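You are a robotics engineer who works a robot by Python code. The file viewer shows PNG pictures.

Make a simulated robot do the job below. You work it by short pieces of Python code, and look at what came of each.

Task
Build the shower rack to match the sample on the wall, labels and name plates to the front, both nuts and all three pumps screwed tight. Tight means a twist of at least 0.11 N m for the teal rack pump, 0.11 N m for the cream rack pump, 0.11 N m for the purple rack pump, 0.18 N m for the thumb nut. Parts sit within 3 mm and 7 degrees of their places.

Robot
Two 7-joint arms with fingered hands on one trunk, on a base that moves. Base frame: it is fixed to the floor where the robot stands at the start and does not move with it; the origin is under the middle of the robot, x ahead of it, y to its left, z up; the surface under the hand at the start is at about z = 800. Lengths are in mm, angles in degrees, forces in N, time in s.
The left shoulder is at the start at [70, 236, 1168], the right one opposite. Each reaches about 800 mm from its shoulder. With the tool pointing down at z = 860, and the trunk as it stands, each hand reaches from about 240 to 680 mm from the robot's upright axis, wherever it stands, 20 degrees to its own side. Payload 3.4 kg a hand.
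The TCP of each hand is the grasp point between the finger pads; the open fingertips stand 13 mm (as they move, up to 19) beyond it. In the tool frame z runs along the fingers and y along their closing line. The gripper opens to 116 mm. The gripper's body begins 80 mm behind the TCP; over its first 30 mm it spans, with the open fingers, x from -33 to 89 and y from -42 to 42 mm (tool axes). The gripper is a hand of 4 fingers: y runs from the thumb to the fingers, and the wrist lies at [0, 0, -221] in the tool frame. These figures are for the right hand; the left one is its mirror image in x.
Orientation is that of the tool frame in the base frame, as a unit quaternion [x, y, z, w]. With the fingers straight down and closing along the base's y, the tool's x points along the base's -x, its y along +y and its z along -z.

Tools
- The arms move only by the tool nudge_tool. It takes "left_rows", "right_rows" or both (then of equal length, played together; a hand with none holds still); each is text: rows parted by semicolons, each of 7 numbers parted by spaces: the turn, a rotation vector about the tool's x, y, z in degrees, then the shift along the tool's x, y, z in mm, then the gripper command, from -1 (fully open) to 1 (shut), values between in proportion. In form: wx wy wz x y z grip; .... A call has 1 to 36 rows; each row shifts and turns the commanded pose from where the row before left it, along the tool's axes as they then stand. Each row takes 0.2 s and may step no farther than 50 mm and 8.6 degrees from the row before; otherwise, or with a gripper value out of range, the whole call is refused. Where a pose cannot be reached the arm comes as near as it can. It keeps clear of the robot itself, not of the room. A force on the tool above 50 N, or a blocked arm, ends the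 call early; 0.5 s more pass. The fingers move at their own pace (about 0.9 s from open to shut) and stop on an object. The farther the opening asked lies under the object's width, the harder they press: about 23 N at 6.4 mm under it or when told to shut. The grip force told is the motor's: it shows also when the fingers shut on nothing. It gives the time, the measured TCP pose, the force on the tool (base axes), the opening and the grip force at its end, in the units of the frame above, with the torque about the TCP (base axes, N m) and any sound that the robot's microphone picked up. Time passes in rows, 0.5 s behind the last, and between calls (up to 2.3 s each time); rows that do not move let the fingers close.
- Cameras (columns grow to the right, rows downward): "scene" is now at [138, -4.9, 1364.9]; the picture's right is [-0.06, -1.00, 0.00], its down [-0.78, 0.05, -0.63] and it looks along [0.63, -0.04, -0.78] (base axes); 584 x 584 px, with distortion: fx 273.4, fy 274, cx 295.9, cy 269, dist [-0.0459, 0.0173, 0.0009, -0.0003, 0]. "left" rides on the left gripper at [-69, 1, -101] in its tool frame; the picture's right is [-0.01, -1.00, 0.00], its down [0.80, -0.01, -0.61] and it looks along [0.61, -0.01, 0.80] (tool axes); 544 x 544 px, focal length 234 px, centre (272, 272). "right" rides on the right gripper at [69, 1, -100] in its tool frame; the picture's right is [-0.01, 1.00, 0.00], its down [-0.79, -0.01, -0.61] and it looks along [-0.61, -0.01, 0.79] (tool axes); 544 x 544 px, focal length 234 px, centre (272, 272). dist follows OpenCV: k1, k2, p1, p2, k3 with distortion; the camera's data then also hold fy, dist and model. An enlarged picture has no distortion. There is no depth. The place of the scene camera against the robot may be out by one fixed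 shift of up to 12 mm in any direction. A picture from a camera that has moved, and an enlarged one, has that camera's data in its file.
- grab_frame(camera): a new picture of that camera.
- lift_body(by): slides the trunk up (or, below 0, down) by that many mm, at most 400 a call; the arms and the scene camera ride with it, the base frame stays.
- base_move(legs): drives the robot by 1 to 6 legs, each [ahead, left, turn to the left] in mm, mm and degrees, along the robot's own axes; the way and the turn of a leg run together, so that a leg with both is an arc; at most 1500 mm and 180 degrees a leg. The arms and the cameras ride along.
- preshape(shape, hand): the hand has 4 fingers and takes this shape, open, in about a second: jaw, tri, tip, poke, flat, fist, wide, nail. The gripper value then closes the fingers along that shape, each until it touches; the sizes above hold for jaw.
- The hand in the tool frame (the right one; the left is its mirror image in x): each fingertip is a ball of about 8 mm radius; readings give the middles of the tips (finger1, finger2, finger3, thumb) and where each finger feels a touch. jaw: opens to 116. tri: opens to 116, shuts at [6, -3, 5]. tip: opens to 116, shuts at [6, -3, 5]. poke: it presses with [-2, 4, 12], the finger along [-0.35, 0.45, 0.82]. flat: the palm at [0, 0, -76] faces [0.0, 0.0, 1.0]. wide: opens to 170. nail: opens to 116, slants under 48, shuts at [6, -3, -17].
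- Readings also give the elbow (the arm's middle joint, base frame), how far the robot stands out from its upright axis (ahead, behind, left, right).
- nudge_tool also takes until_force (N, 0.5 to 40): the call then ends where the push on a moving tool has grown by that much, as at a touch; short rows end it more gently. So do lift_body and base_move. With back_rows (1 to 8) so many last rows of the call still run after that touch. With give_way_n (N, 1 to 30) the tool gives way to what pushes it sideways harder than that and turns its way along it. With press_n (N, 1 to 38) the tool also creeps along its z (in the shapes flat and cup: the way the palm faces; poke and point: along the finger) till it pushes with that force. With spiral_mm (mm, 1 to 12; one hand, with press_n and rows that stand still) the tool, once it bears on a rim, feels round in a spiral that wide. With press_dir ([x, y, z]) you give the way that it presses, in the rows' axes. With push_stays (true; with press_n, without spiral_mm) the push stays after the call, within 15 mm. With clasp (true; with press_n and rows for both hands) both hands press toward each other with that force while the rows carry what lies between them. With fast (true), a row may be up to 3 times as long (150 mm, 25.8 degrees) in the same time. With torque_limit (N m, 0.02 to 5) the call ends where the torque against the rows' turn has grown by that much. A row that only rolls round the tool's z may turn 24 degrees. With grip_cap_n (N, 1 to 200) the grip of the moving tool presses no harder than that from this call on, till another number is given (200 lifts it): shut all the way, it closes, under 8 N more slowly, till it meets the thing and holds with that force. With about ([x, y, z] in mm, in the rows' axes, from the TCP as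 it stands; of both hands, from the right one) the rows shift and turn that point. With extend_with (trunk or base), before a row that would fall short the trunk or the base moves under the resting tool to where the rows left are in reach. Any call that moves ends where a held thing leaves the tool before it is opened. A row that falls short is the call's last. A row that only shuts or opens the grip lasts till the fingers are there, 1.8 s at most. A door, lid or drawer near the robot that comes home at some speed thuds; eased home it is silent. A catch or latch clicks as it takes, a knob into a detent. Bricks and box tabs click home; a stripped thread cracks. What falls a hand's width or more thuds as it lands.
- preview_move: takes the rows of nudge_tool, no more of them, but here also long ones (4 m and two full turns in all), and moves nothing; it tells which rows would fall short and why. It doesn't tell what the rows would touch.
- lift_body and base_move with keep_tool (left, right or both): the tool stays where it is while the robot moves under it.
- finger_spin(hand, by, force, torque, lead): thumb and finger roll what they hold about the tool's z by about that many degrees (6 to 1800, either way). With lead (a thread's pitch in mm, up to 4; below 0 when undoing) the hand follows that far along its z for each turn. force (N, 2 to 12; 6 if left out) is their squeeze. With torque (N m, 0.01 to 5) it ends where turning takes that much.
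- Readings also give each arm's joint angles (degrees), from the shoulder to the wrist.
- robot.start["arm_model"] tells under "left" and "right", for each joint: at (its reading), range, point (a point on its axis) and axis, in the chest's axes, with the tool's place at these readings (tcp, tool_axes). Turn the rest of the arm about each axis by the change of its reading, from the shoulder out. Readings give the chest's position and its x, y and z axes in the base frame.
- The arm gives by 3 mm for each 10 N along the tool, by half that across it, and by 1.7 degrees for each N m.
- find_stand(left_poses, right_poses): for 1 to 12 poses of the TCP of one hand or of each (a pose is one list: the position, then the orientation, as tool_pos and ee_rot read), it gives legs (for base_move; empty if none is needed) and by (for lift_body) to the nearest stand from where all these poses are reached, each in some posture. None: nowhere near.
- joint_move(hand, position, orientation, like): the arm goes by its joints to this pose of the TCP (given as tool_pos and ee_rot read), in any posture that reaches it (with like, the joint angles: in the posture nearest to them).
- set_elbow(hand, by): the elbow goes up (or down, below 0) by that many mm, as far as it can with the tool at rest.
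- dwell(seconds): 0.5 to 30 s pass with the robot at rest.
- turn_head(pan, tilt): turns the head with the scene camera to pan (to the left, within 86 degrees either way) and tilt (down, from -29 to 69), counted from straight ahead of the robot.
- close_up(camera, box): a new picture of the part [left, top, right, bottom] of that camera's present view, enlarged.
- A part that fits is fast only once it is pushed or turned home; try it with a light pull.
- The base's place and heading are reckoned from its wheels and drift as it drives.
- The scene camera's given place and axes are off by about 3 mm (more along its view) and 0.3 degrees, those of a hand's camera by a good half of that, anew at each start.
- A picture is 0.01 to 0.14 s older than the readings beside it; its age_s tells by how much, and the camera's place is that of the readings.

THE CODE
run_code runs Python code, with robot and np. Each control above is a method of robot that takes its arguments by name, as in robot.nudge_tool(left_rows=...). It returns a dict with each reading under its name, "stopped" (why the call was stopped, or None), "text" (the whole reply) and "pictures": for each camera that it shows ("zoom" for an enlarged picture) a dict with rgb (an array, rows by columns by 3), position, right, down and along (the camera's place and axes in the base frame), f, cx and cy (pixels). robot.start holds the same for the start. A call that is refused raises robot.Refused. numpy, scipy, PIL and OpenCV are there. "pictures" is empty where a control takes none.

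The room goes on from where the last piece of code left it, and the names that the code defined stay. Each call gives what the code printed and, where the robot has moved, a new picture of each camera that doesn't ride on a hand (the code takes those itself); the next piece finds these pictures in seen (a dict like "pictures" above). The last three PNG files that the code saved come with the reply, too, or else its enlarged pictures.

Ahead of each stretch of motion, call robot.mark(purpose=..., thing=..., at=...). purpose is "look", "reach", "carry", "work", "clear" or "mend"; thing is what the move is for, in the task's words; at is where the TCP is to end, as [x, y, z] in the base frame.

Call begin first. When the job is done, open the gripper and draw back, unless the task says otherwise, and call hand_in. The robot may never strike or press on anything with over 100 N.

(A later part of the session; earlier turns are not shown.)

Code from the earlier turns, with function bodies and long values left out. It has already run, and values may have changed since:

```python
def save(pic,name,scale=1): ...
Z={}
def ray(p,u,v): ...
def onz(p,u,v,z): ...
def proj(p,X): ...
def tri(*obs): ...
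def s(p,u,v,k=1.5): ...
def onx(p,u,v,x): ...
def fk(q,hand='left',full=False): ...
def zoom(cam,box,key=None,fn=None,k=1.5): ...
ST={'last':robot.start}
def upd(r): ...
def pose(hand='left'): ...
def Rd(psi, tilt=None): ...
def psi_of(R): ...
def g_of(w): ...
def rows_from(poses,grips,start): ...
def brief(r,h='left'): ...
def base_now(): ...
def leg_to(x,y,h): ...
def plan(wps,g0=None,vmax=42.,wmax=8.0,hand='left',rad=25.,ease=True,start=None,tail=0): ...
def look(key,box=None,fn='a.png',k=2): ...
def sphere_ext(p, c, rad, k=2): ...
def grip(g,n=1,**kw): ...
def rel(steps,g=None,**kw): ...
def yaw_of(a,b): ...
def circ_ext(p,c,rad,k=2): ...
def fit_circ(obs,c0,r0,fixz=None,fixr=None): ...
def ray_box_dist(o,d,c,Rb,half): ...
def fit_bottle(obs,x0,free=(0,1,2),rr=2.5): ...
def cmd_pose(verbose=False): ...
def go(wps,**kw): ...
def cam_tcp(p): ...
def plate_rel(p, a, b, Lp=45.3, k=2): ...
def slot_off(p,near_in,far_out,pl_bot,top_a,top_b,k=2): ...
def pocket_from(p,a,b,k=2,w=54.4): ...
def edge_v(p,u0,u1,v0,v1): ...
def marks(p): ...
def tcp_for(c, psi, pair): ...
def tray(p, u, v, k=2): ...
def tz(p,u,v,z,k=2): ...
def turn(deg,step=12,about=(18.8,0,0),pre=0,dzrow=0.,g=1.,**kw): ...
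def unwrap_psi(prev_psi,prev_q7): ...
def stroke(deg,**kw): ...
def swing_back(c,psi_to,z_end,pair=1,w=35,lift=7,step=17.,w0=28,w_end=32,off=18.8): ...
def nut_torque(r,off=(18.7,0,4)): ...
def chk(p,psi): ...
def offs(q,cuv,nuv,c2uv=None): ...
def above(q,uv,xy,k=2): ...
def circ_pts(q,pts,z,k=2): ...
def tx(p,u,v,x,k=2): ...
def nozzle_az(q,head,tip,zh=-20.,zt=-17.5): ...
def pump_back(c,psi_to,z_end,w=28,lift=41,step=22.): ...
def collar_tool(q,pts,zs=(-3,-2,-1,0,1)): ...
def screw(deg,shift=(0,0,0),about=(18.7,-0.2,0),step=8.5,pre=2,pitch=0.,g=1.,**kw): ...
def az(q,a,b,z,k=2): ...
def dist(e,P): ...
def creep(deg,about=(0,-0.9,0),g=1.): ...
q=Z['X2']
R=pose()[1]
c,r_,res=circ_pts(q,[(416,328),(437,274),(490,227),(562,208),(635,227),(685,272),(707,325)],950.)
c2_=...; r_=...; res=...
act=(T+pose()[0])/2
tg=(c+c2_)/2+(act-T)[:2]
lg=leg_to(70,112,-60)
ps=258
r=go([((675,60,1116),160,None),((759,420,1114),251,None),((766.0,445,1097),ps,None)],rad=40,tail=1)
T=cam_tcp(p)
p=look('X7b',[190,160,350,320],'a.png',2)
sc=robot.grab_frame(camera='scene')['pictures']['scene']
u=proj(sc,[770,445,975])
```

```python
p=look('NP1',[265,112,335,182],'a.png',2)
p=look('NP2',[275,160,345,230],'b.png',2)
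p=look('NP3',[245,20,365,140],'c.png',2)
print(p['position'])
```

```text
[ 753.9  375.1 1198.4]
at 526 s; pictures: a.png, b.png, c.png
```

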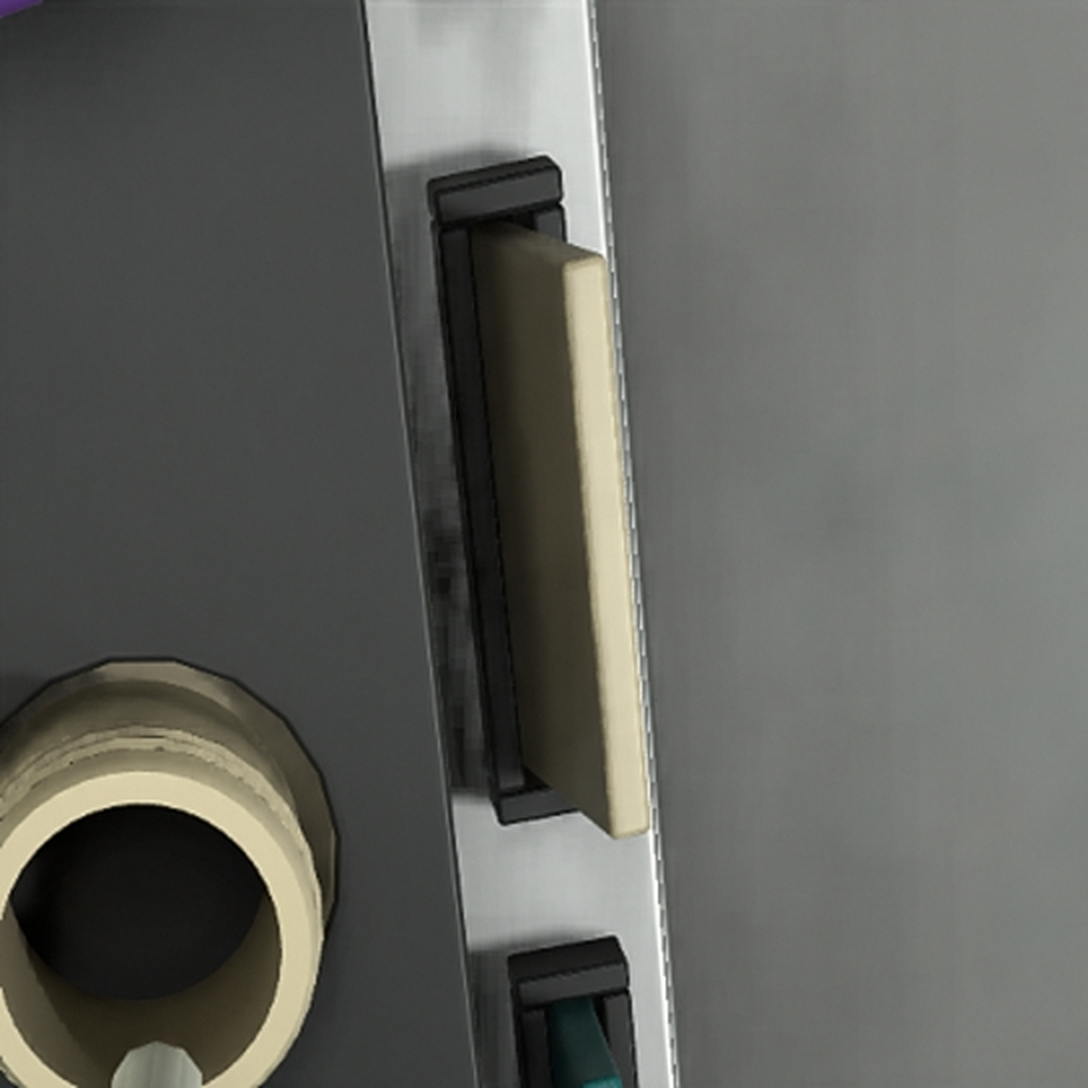

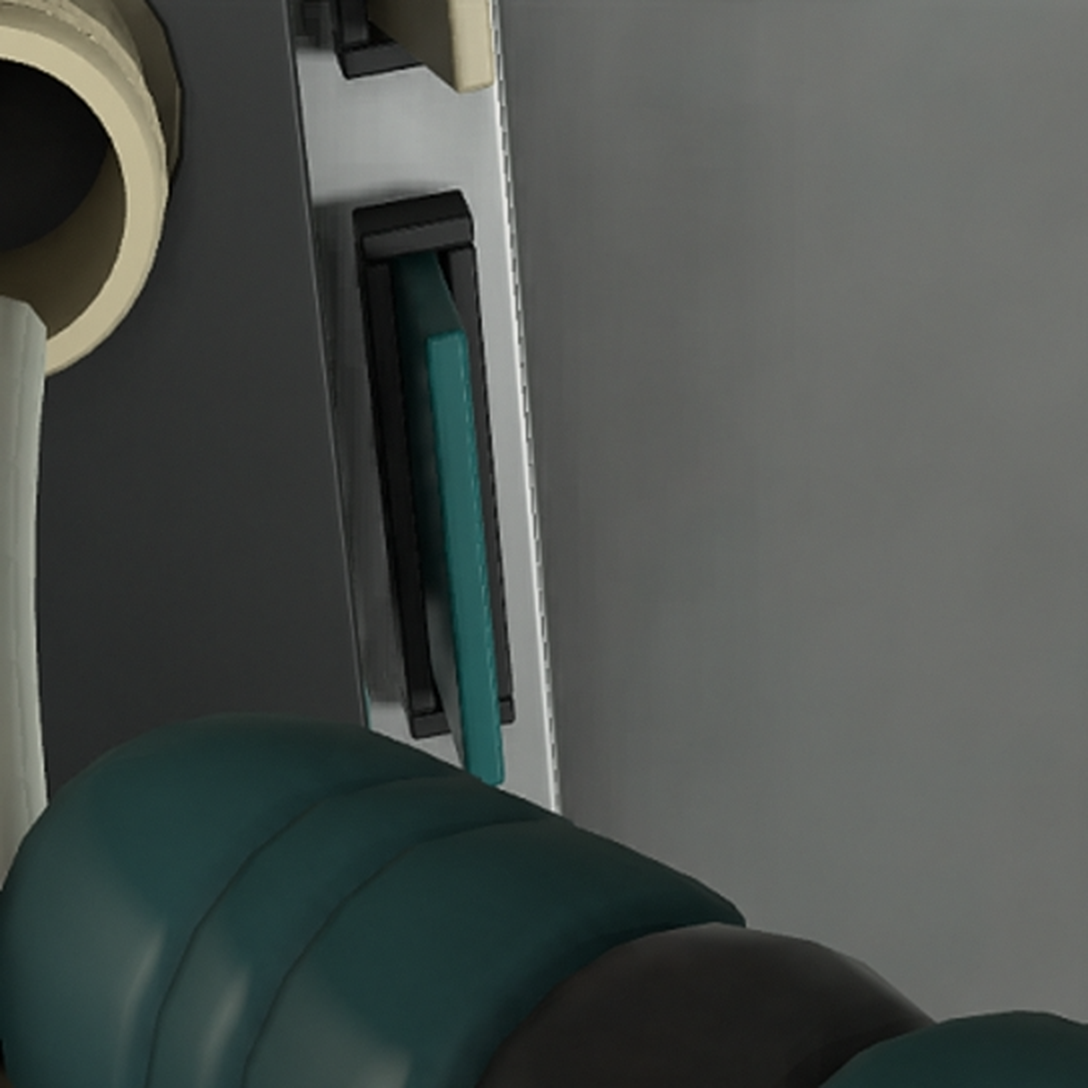

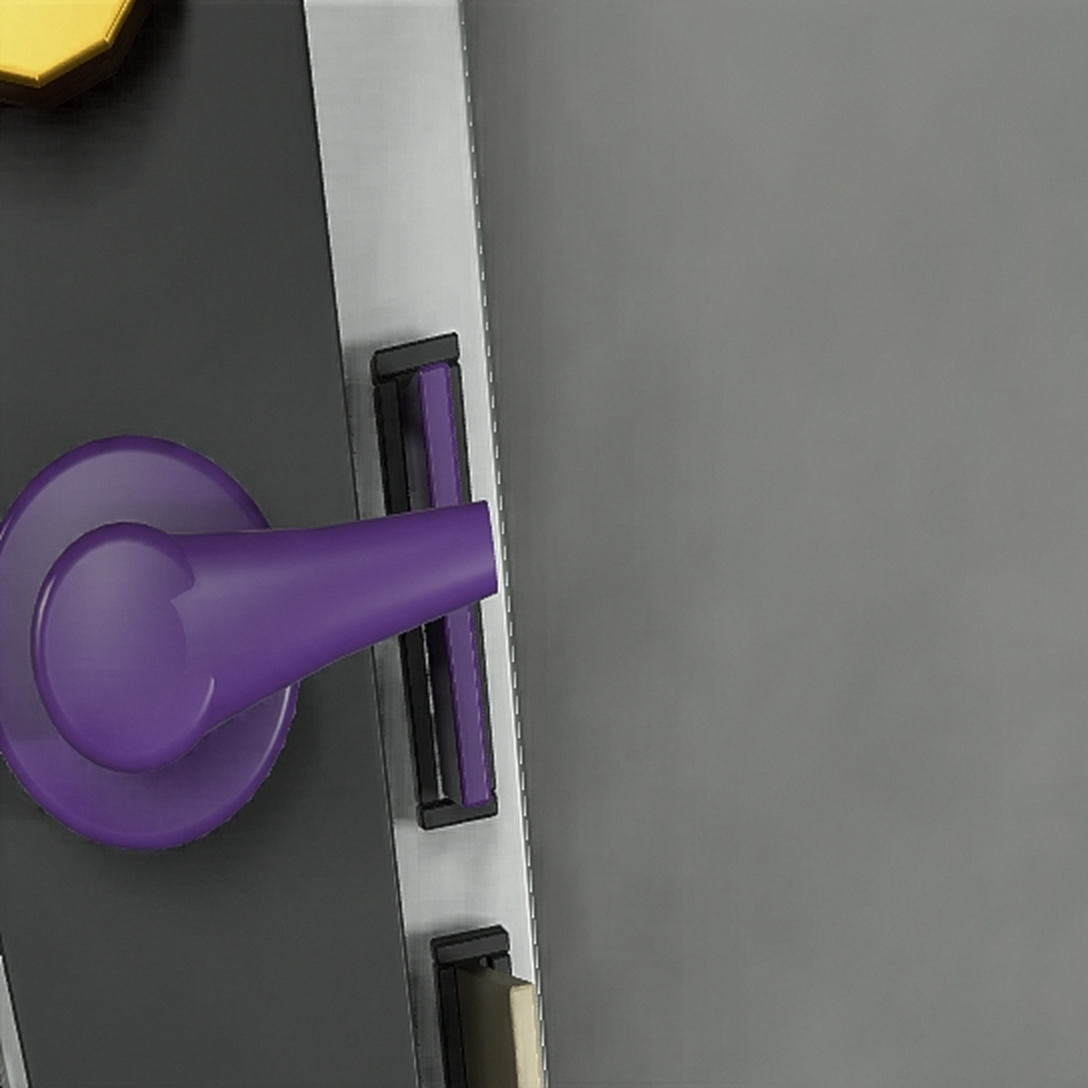

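```python
def P(k,uv,z): return onz(*s(Z[k],*uv,2),z)[:2]
for zs in (814,816):
    a=P('NP2',(417,236),zs); b=P('NP2',(463,717),zs); print('teal slot',zs,a,b,(a+b)/2)
    a=P('NP1',(499,194),zs); print('cream slot near end',a)
for zt in (834,838,842):
    a=P('NP2',(447,336),zt); b=P('NP2',(486,784),zt); print('teal top',zt,a,b,(a+b)/2,np.linalg.norm(a-b))
    a=P('NP1',(584,258),zt); b=P('NP1',(630,835),zt); print('cream top',zt,a,b,(a+b)/2,np.linalg.norm(a-b))
    a=P('NP3',(434,365),zt); b=P('NP3',(477,805),zt); print('purple top',zt,a,b,(a+b)/2,np.linalg.norm(a-b))
a=P('NP3',(416,360),815); b=P('NP3',(458,812),815); print('purple slot',a,b,(a+b)/2)
print('slot inner width',np.linalg.norm(P('NP2',(390,263),815)-P('NP2',(448,252),815)),'thick',np.linalg.norm(P('NP1',(566,266),838)-P('NP1',(604,259),838)))
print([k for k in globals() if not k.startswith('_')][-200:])
```

```text
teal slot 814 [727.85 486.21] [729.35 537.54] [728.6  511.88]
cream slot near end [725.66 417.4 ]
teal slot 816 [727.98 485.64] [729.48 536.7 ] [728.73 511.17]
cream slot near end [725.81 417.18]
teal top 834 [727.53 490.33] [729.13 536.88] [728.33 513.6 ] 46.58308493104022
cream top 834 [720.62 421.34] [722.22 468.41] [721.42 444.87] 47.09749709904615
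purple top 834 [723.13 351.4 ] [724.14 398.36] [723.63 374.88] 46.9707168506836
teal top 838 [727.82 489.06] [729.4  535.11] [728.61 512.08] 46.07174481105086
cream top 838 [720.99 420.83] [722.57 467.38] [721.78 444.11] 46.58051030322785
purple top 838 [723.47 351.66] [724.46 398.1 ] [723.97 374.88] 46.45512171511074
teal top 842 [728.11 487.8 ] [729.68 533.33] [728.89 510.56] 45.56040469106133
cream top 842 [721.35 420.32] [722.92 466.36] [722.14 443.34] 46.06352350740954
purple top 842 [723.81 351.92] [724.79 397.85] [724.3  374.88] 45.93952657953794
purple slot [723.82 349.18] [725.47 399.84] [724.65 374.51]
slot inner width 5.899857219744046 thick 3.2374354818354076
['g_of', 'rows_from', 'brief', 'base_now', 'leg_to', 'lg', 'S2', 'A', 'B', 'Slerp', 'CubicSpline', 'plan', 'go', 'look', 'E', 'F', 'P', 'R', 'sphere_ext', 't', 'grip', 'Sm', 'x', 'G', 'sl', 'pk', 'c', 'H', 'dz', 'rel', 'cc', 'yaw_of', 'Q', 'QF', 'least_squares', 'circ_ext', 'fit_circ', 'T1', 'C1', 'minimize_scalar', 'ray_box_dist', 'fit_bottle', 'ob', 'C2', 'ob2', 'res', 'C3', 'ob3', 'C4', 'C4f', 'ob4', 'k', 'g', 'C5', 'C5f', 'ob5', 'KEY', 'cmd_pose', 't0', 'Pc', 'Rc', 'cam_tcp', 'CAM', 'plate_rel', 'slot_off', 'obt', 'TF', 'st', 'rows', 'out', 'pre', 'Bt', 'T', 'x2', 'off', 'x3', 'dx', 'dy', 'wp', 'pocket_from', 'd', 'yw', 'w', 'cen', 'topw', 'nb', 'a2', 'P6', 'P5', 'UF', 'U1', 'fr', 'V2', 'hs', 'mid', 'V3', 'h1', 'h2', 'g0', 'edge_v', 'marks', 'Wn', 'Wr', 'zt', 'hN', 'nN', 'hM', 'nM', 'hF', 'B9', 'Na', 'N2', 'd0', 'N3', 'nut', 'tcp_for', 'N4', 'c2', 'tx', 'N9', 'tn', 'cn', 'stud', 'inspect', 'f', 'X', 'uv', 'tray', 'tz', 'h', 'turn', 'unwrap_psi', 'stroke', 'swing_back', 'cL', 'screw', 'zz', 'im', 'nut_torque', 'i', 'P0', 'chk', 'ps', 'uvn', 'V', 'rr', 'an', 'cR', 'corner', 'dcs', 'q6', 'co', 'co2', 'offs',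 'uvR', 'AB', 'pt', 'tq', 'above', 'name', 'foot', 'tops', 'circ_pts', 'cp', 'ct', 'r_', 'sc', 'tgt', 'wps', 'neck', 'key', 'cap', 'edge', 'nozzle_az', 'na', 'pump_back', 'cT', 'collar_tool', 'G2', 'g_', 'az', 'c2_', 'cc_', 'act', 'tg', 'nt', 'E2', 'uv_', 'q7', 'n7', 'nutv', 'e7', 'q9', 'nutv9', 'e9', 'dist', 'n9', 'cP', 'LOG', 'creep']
at 526 s; pictures: none, as the robot has not moved
```

```python
q=Z['X7z']; T=cam_tcp(q); R=pose()[1]
neck=fit_circ([(q,(452,617,396,572),2)],[765,444,943.5],9.4,fixz=943.5); print('neck',neck, R.inv().apply(neck[0]-T))
nt=tri(s(q,534,485,2),s(Z['X7s'],681,733,2)); print('neck tri',nt)
E=tri(s(q,545,561,2),s(Z['X7s'],615,596,2)); print('tube end',E)
E2=onz(*s(q,545,561,2),E[0][2]-(nt[0][2]-943.5)); print(E2,R.inv().apply(E2-T))
collar_tool(Z['X7b'],[(382,675),(390,732),(418,783),(392,618),(790,680),(780,735),(750,783),(722,808),(778,612)],zs=(-2,-1,0))
print(nozzle_az(Z['X7b'],(603,856),(114,865),zh=-20,zt=-17.5))
print(T,pose()[0],cmd_pose()[0])
```

```text
neck (array([764.84, 441.25, 943.5 ]), 9.54, array([-0.09,  0.09,  0.08, -0.08])) [ -2.98  -2.08 154.78]
neck tri (array([764.68, 438.69, 951.47]), [0.38, 0.38])
tube end (array([763.85, 439.15, 978.47]), [0.32, 0.32])
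[764.09 441.79 970.5 ] [ -2.5   -2.98 127.78]
-2 15.56 0.2 [-0.28 -2.02 -2.  ]
-1 15.71 0.2 [ 0.42 -2.05 -0.99]
0 15.87 0.2 [ 1.12 -2.08  0.01]
[  0.74  -2.83 -20.  ] [  4.02  31.06 -17.5 ]
-6.791745805711669
[ 767.65  443.04 1098.28] [ 768.2  445.  1098.6] [ 766.86  444.95 1096.37]
at 526 s; pictures: scene
```

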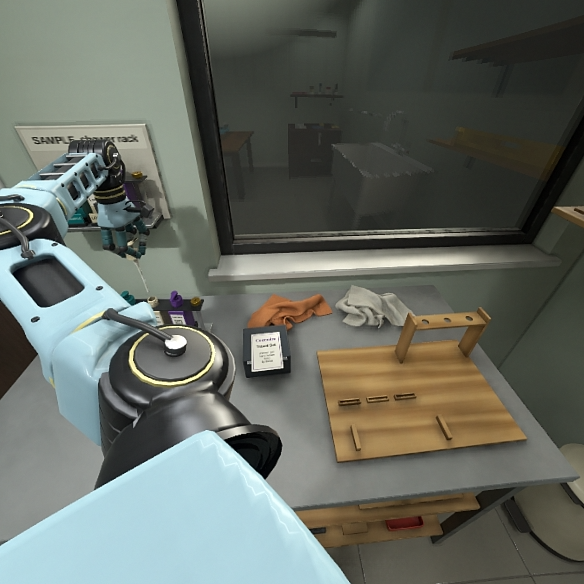

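```python
ps=261.5
r=go([((766.6,443.2,1078),259,None),((766.4,442.9,1055),ps,None),((766.3,442.8,990),ps,None)],rad=6,vmax=18)
q=look('X8',[190,160,350,320],'b.png',2); T=cam_tcp(q); print(T,cmd_pose()[0])
```

```text
t 527.7 stop: None | pos [767.9 442.5 990.8] psi -98.8 z [0.002, 0.004, -1.0] F [0.0, -0.4, 0.2] M [-0.01, 0.01, 0.02] w 8.5 gf 8.7 q [82.3, 122.0, -95.3, 58.9, -80.4, 81.8, 167.4]
   > left_touch: [[-14.1, 5.0, 2.8], [14.1, 5.4, 3.5], [13.7, -7.5, 2.8], [-13.9, -7.1, 1.3]]
   > left joints allow a turn about the tool's z of: [340.0, 0.0]
[766.28 441.55 992.  ] [766.45 442.92 990.21]
at 528 s; pictures: scene, b.png
```

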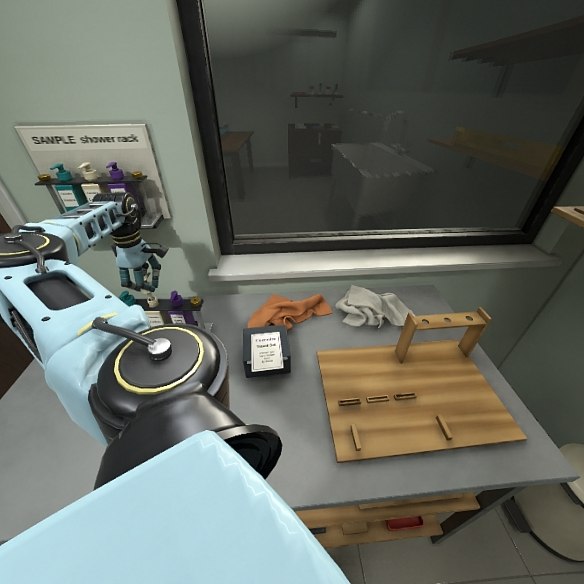

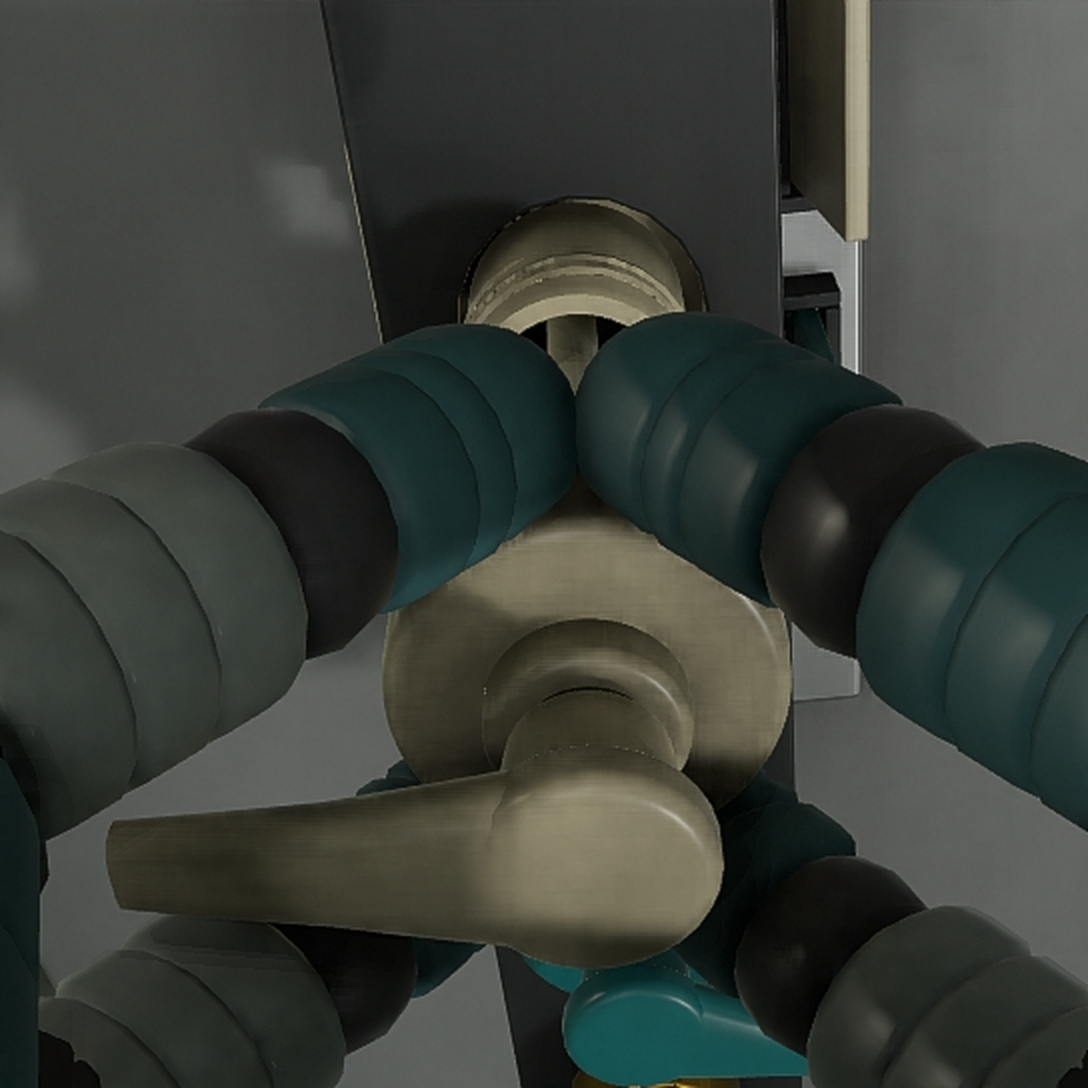

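```python
zt=(T[2]+q['tcp'][0][2])/2-943.5
print(tz(q,577,316,zt)+[9.45,0,0])
r=rel([(0,0,-5)]*5+[(0,0,-2.5)]*7,until_force=3); print(r['left_fingertips'])
p=look('X9',[190,160,350,320],'b.png',2); T=cam_tcp(p); print(T,cmd_pose()[0])
zoom('scene',[u[0]-30,u[1]-25,u[0]+30,u[1]+35],'X9s','c.png',2)
```

```text
[-0.62 -1.32 47.9 ]
t 530.5 stop: None | pos [766.4 442.9 949.9] psi -98.8 z [0.005, 0.004, -1.0] F [0.0, 0.2, 1.7] M [0.02, 0.0, 0.01] w 8.5 gf 9.3 q [89.6, 120.5, -105.1, 56.8, -81.4, 77.0, 166.8]
   > left_touch: [[-14.4, 4.6, 3.0], [13.8, 5.6, 3.0], [13.9, -7.3, 2.8], [-14.1, -6.7, 2.6]]
   > left joints allow a turn about the tool's z of: [340.0, 0.0]
[[-18.6, 6.6, 3.0], [18.9, 7.2, 3.0], [18.9, -9.9, 3.0], [-19.7, -7.7, 2.5]]
[767.46 442.92 948.71] [766.25 442.82 947.73]
at 530 s; pictures: scene, b.png, c.png
```

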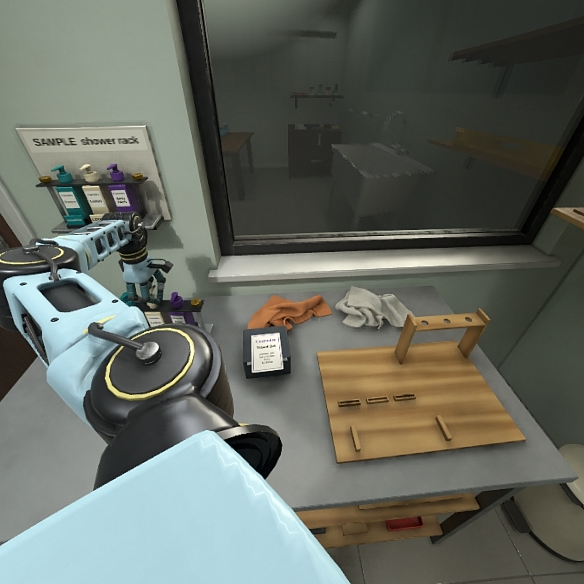

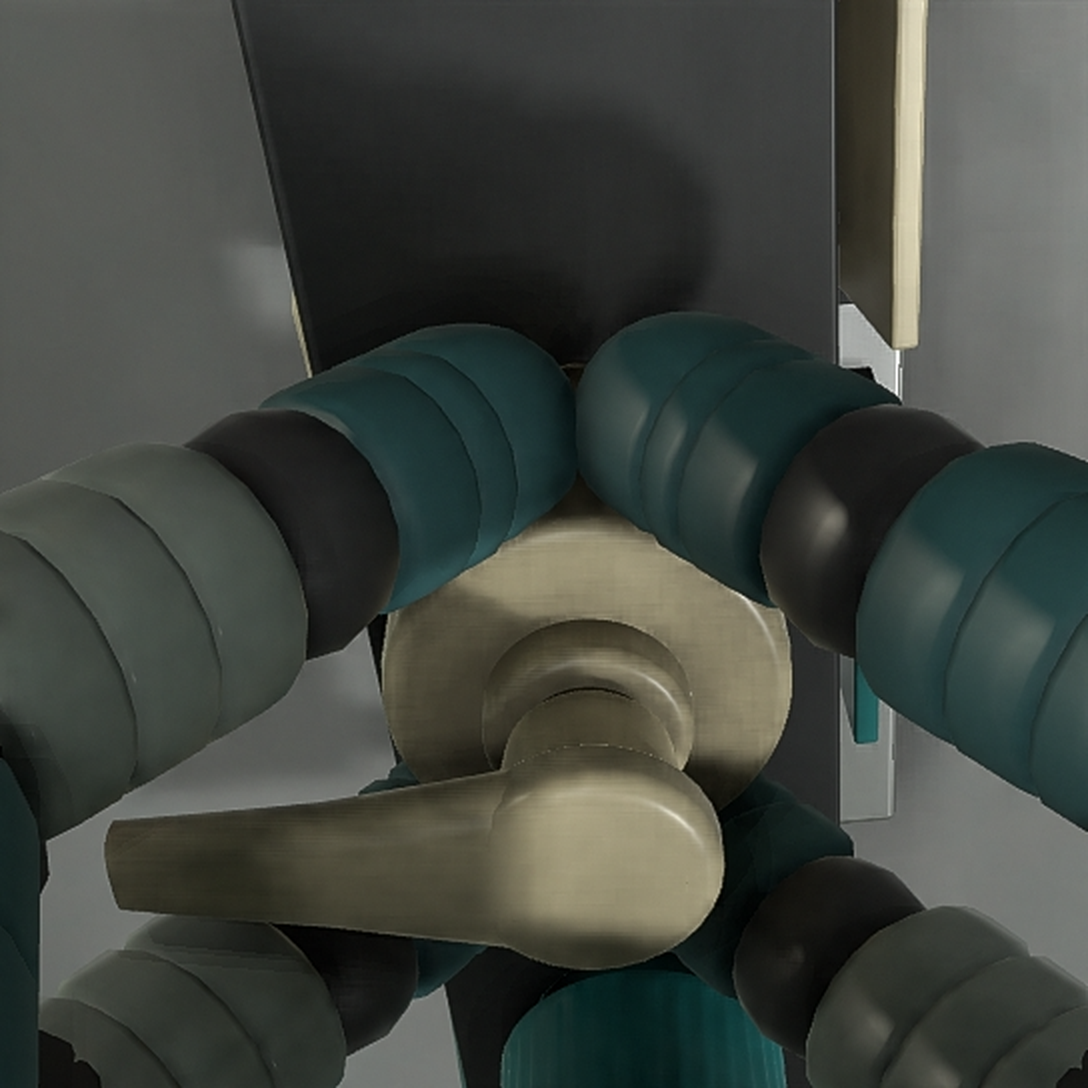

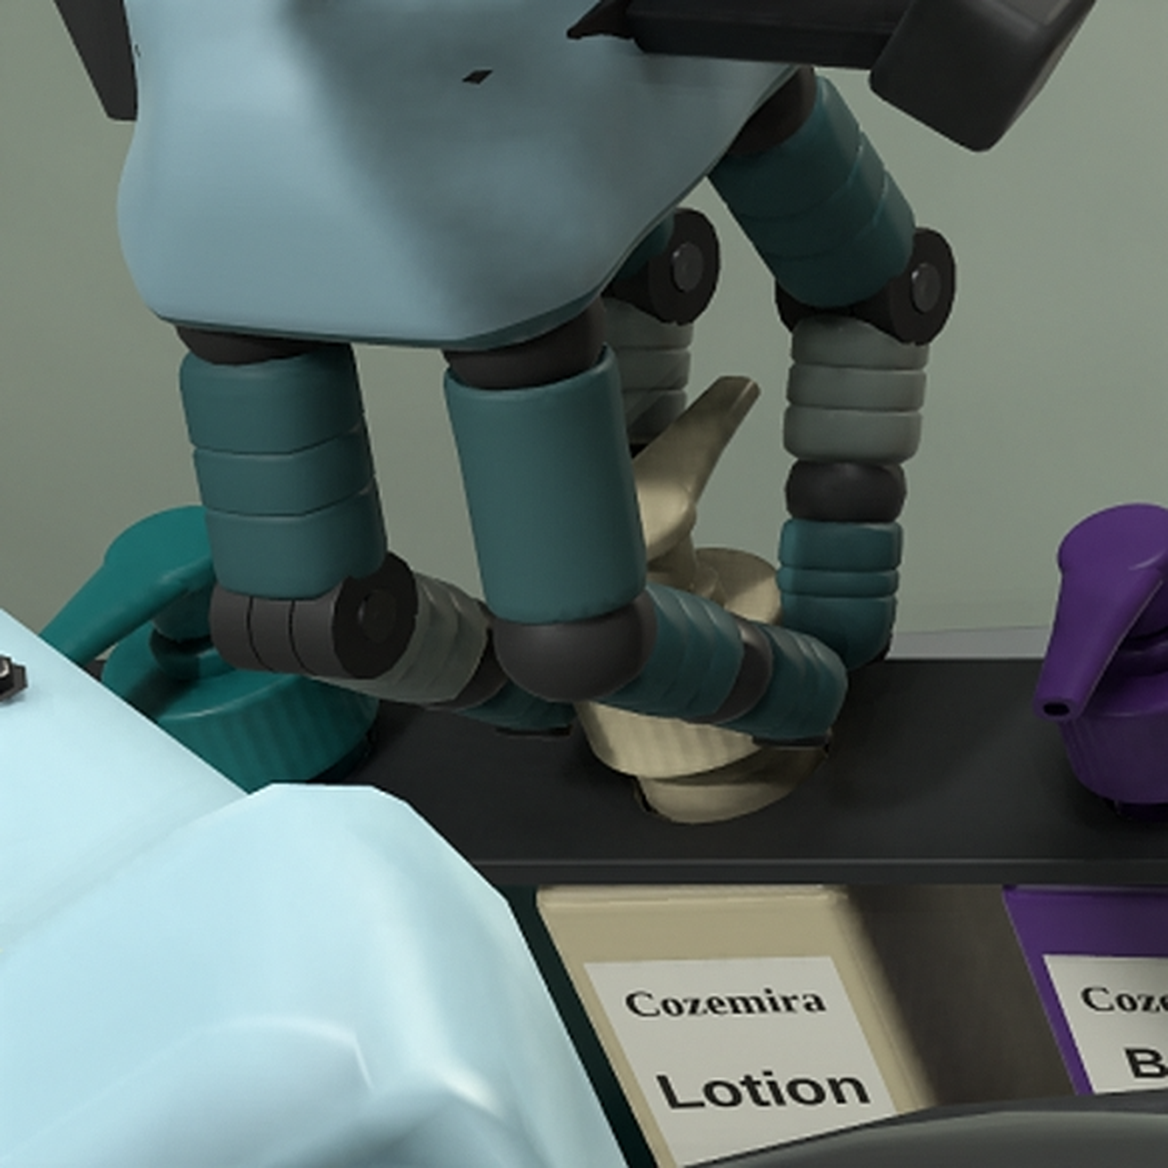

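```python
robot.mark(purpose='work',thing='cream rack pump',at=[765.5,444,946])
r=screw(305,about=(-0.2,-1.8,0),step=8.5,pre=0,press_n=3,torque_limit=0.17)
p=look('X11',[190,160,350,320],'b.png',2); T=cam_tcp(p); print(T,cmd_pose()[0])
zoom('scene',[u[0]-30,u[1]-25,u[0]+30,u[1]+35],'X11s','c.png',2)
```

```text
t 538.3 stop: None | pos [766.  443.6 946.5] psi -43.4 z [0.003, 0.003, -1.0] F [0.4, -0.1, 2.1] M [0.01, 0.02, 0.06] w 8.5 gf 9.0 q [86.5, 119.8, -106.2, 56.3, -77.7, 74.9, -138.6]
   > left_touch: [[-13.5, 4.4, 1.7], [14.1, 4.9, 3.6], [14.0, -8.0, 2.5], [-15.3, -7.2, 1.6]]
   > left joints allow a turn about the tool's z of: [30.0, -320.0]
psi -43.432629200589986 [[-18.6, 6.6, 3.0], [18.9, 7.2, 3.0], [18.9, -9.9, 3.0], [-19.7, -8.3, 1.6]]
[766.18 444.01 945.67] [766.47 443.86 945.26]
at 538 s; pictures: scene, b.png, c.png
```

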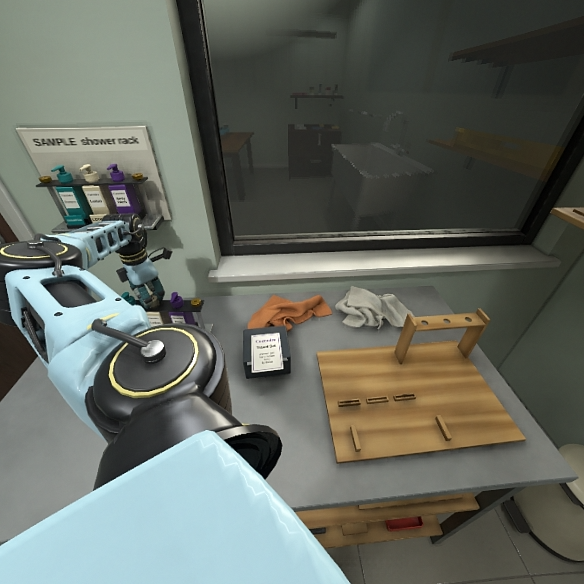

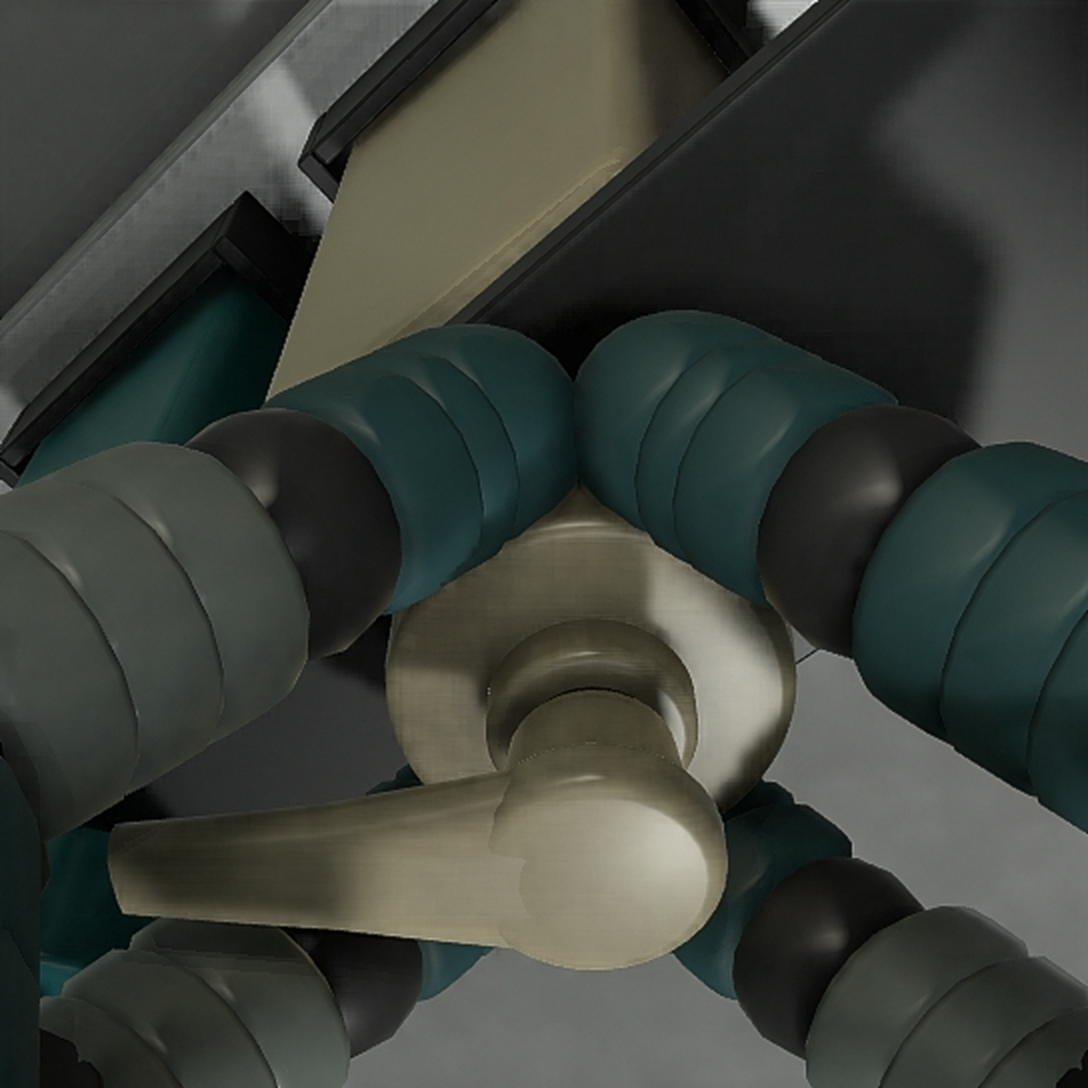

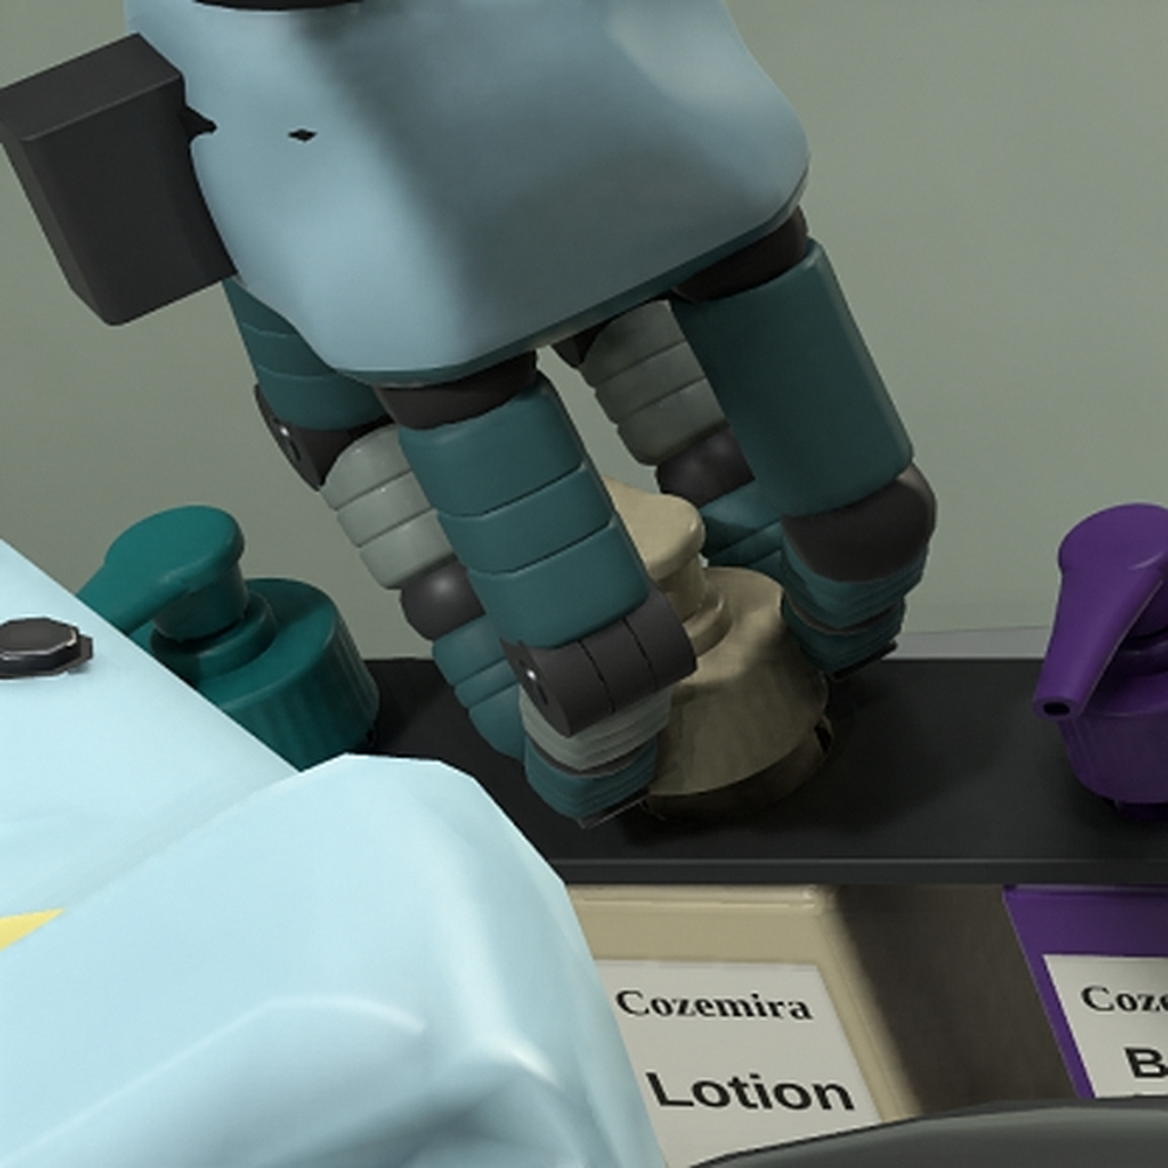

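```python
na=nozzle_az(Z['X11'],(608,858),(117,870),zh=-20.5,zt=-18); print(na)
Pc,Rc=cmd_pose(); cC=(Pc+Rc.apply([0,-2.2,0]))[:2]+[0.4,-0.3]; print(cC)
robot.mark(purpose='work',thing='cream rack pump',at=[cC[0],cC[1],944])
pump_back(cC,na+180,946.6,w=27,lift=42)
p=look('X12',[190,160,350,320],'b.png',2); T=cam_tcp(p); print(T,cmd_pose()[0])
```

```text
[  0.8   -3.03 -20.5 ] [  4.36  30.93 -18.  ]
52.558826549335265
[765.36 441.96]
t 544.0 stop: None | pos [766.  441.1 946.5] psi -127.3 z [0.003, 0.004, -1.0] F [-1.4, -0.2, -0.2] M [-0.02, 0.04, 0.01] w 28.2 gf 0.1 q [65.3, 117.4, -105.3, 57.5, -58.3, 66.1, 134.7]
   > left joints allow a turn about the tool's z of: [310.0, -40.0]
[765.69 440.93 946.91] [765.15 442.07 946.74]
at 544 s; pictures: scene, b.png
```

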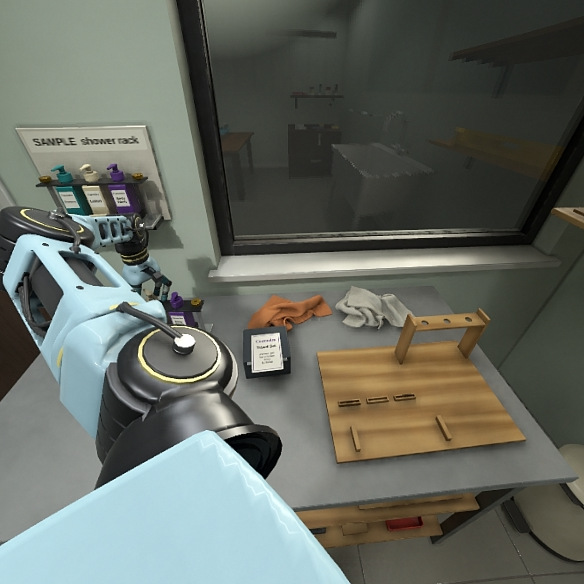

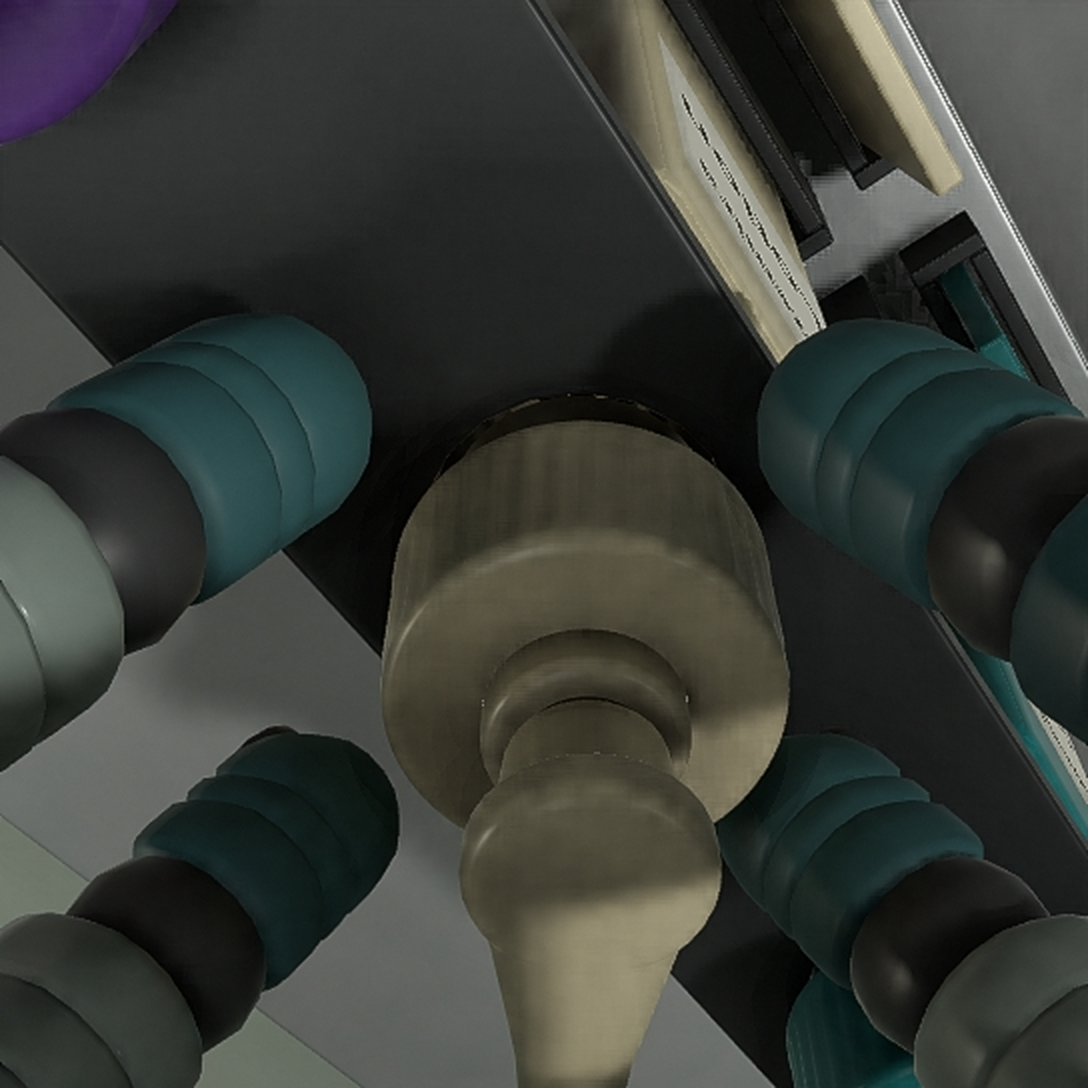

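```python
r=upd(robot.nudge_tool(left_rows='0 0 0 0.5 -0.4 0.5 %.3f; 0 0 0 0 0 0 1; 0 0 0 0 0 0 1'%g_of(17),grip_cap_n=13)); ST['g']=1.; brief(r); print(r['left_fingertips'])
r=screw(218,about=(0,-0.9,0),step=8.3,pre=0,pitch=3.2,torque_limit=0.16)
tq=nut_torque(r,(0,-1,0)); print('torque',tq)
if not r['stopped'] and tq<0.16:
    tq=creep(15,about=(0,-1.3,0))
p=look('X13',[190,160,350,320],'b.png',2); T=cam_tcp(p); print(T,cmd_pose()[0]); q=look('X13n',[225,250,325,350],'a.png',2)
```

```text
t 545.7 stop: None | pos [765.9 442.1 946.1] psi -127.3 z [0.003, 0.004, -1.0] F [-0.4, -0.8, -0.4] M [-0.02, 0.0, 0.01] w 13.7 gf 13.4 q [65.5, 117.2, -105.7, 57.2, -58.1, 66.1, 134.4]
   > left_mean force: [-0.3, -0.15, 0.06]
   > left_touch: [[-13.5, 5.8, 1.7], [12.7, 6.1, 0.7], [14.7, -5.3, 1.5], [-13.8, -7.2, 1.9]]
   > right_mean force: [0.1, 0.29, -0.09]
   > left joints allow a turn about the tool's z of: [310.0, -40.0]
[[-19.1, 9.1, 1.2], [18.9, 7.9, 0.7], [19.8, -7.9, 2.3], [-18.1, -9.5, 2.2]]
t 551.7 stop: None | pos [764.  443.6 941.2] psi 15.1 z [-0.004, 0.001, -1.0] F [0.4, -1.2, -0.3] M [0.01, -0.05, 0.08] w 13.6 gf 12.8 q [81.1, 119.6, -105.7, 56.9, -73.0, 73.1, -80.5]
   > left_touch: [[-13.8, 6.5, 2.2], [14.4, 4.0, 0.6], [13.8, -7.6, 1.3], [-14.1, -6.6, 1.6]]
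   > left joints allow a turn about the tool's z of: [90.0, -260.0]
psi 15.060772872387332 [[-19.1, 9.1, 1.2], [18.7, 6.3, 0.9], [18.9, -8.3, 2.0], [-19.3, -9.5, 2.0]]
torque 0.0799255403318699
psi 0.0 torque 0.169 None [0.4, 0.3, 0.5] 13.3 []
[764.2  443.6  942.64] [764.85 444.15 943.51]
at 554 s; pictures: scene, b.png, a.png
```

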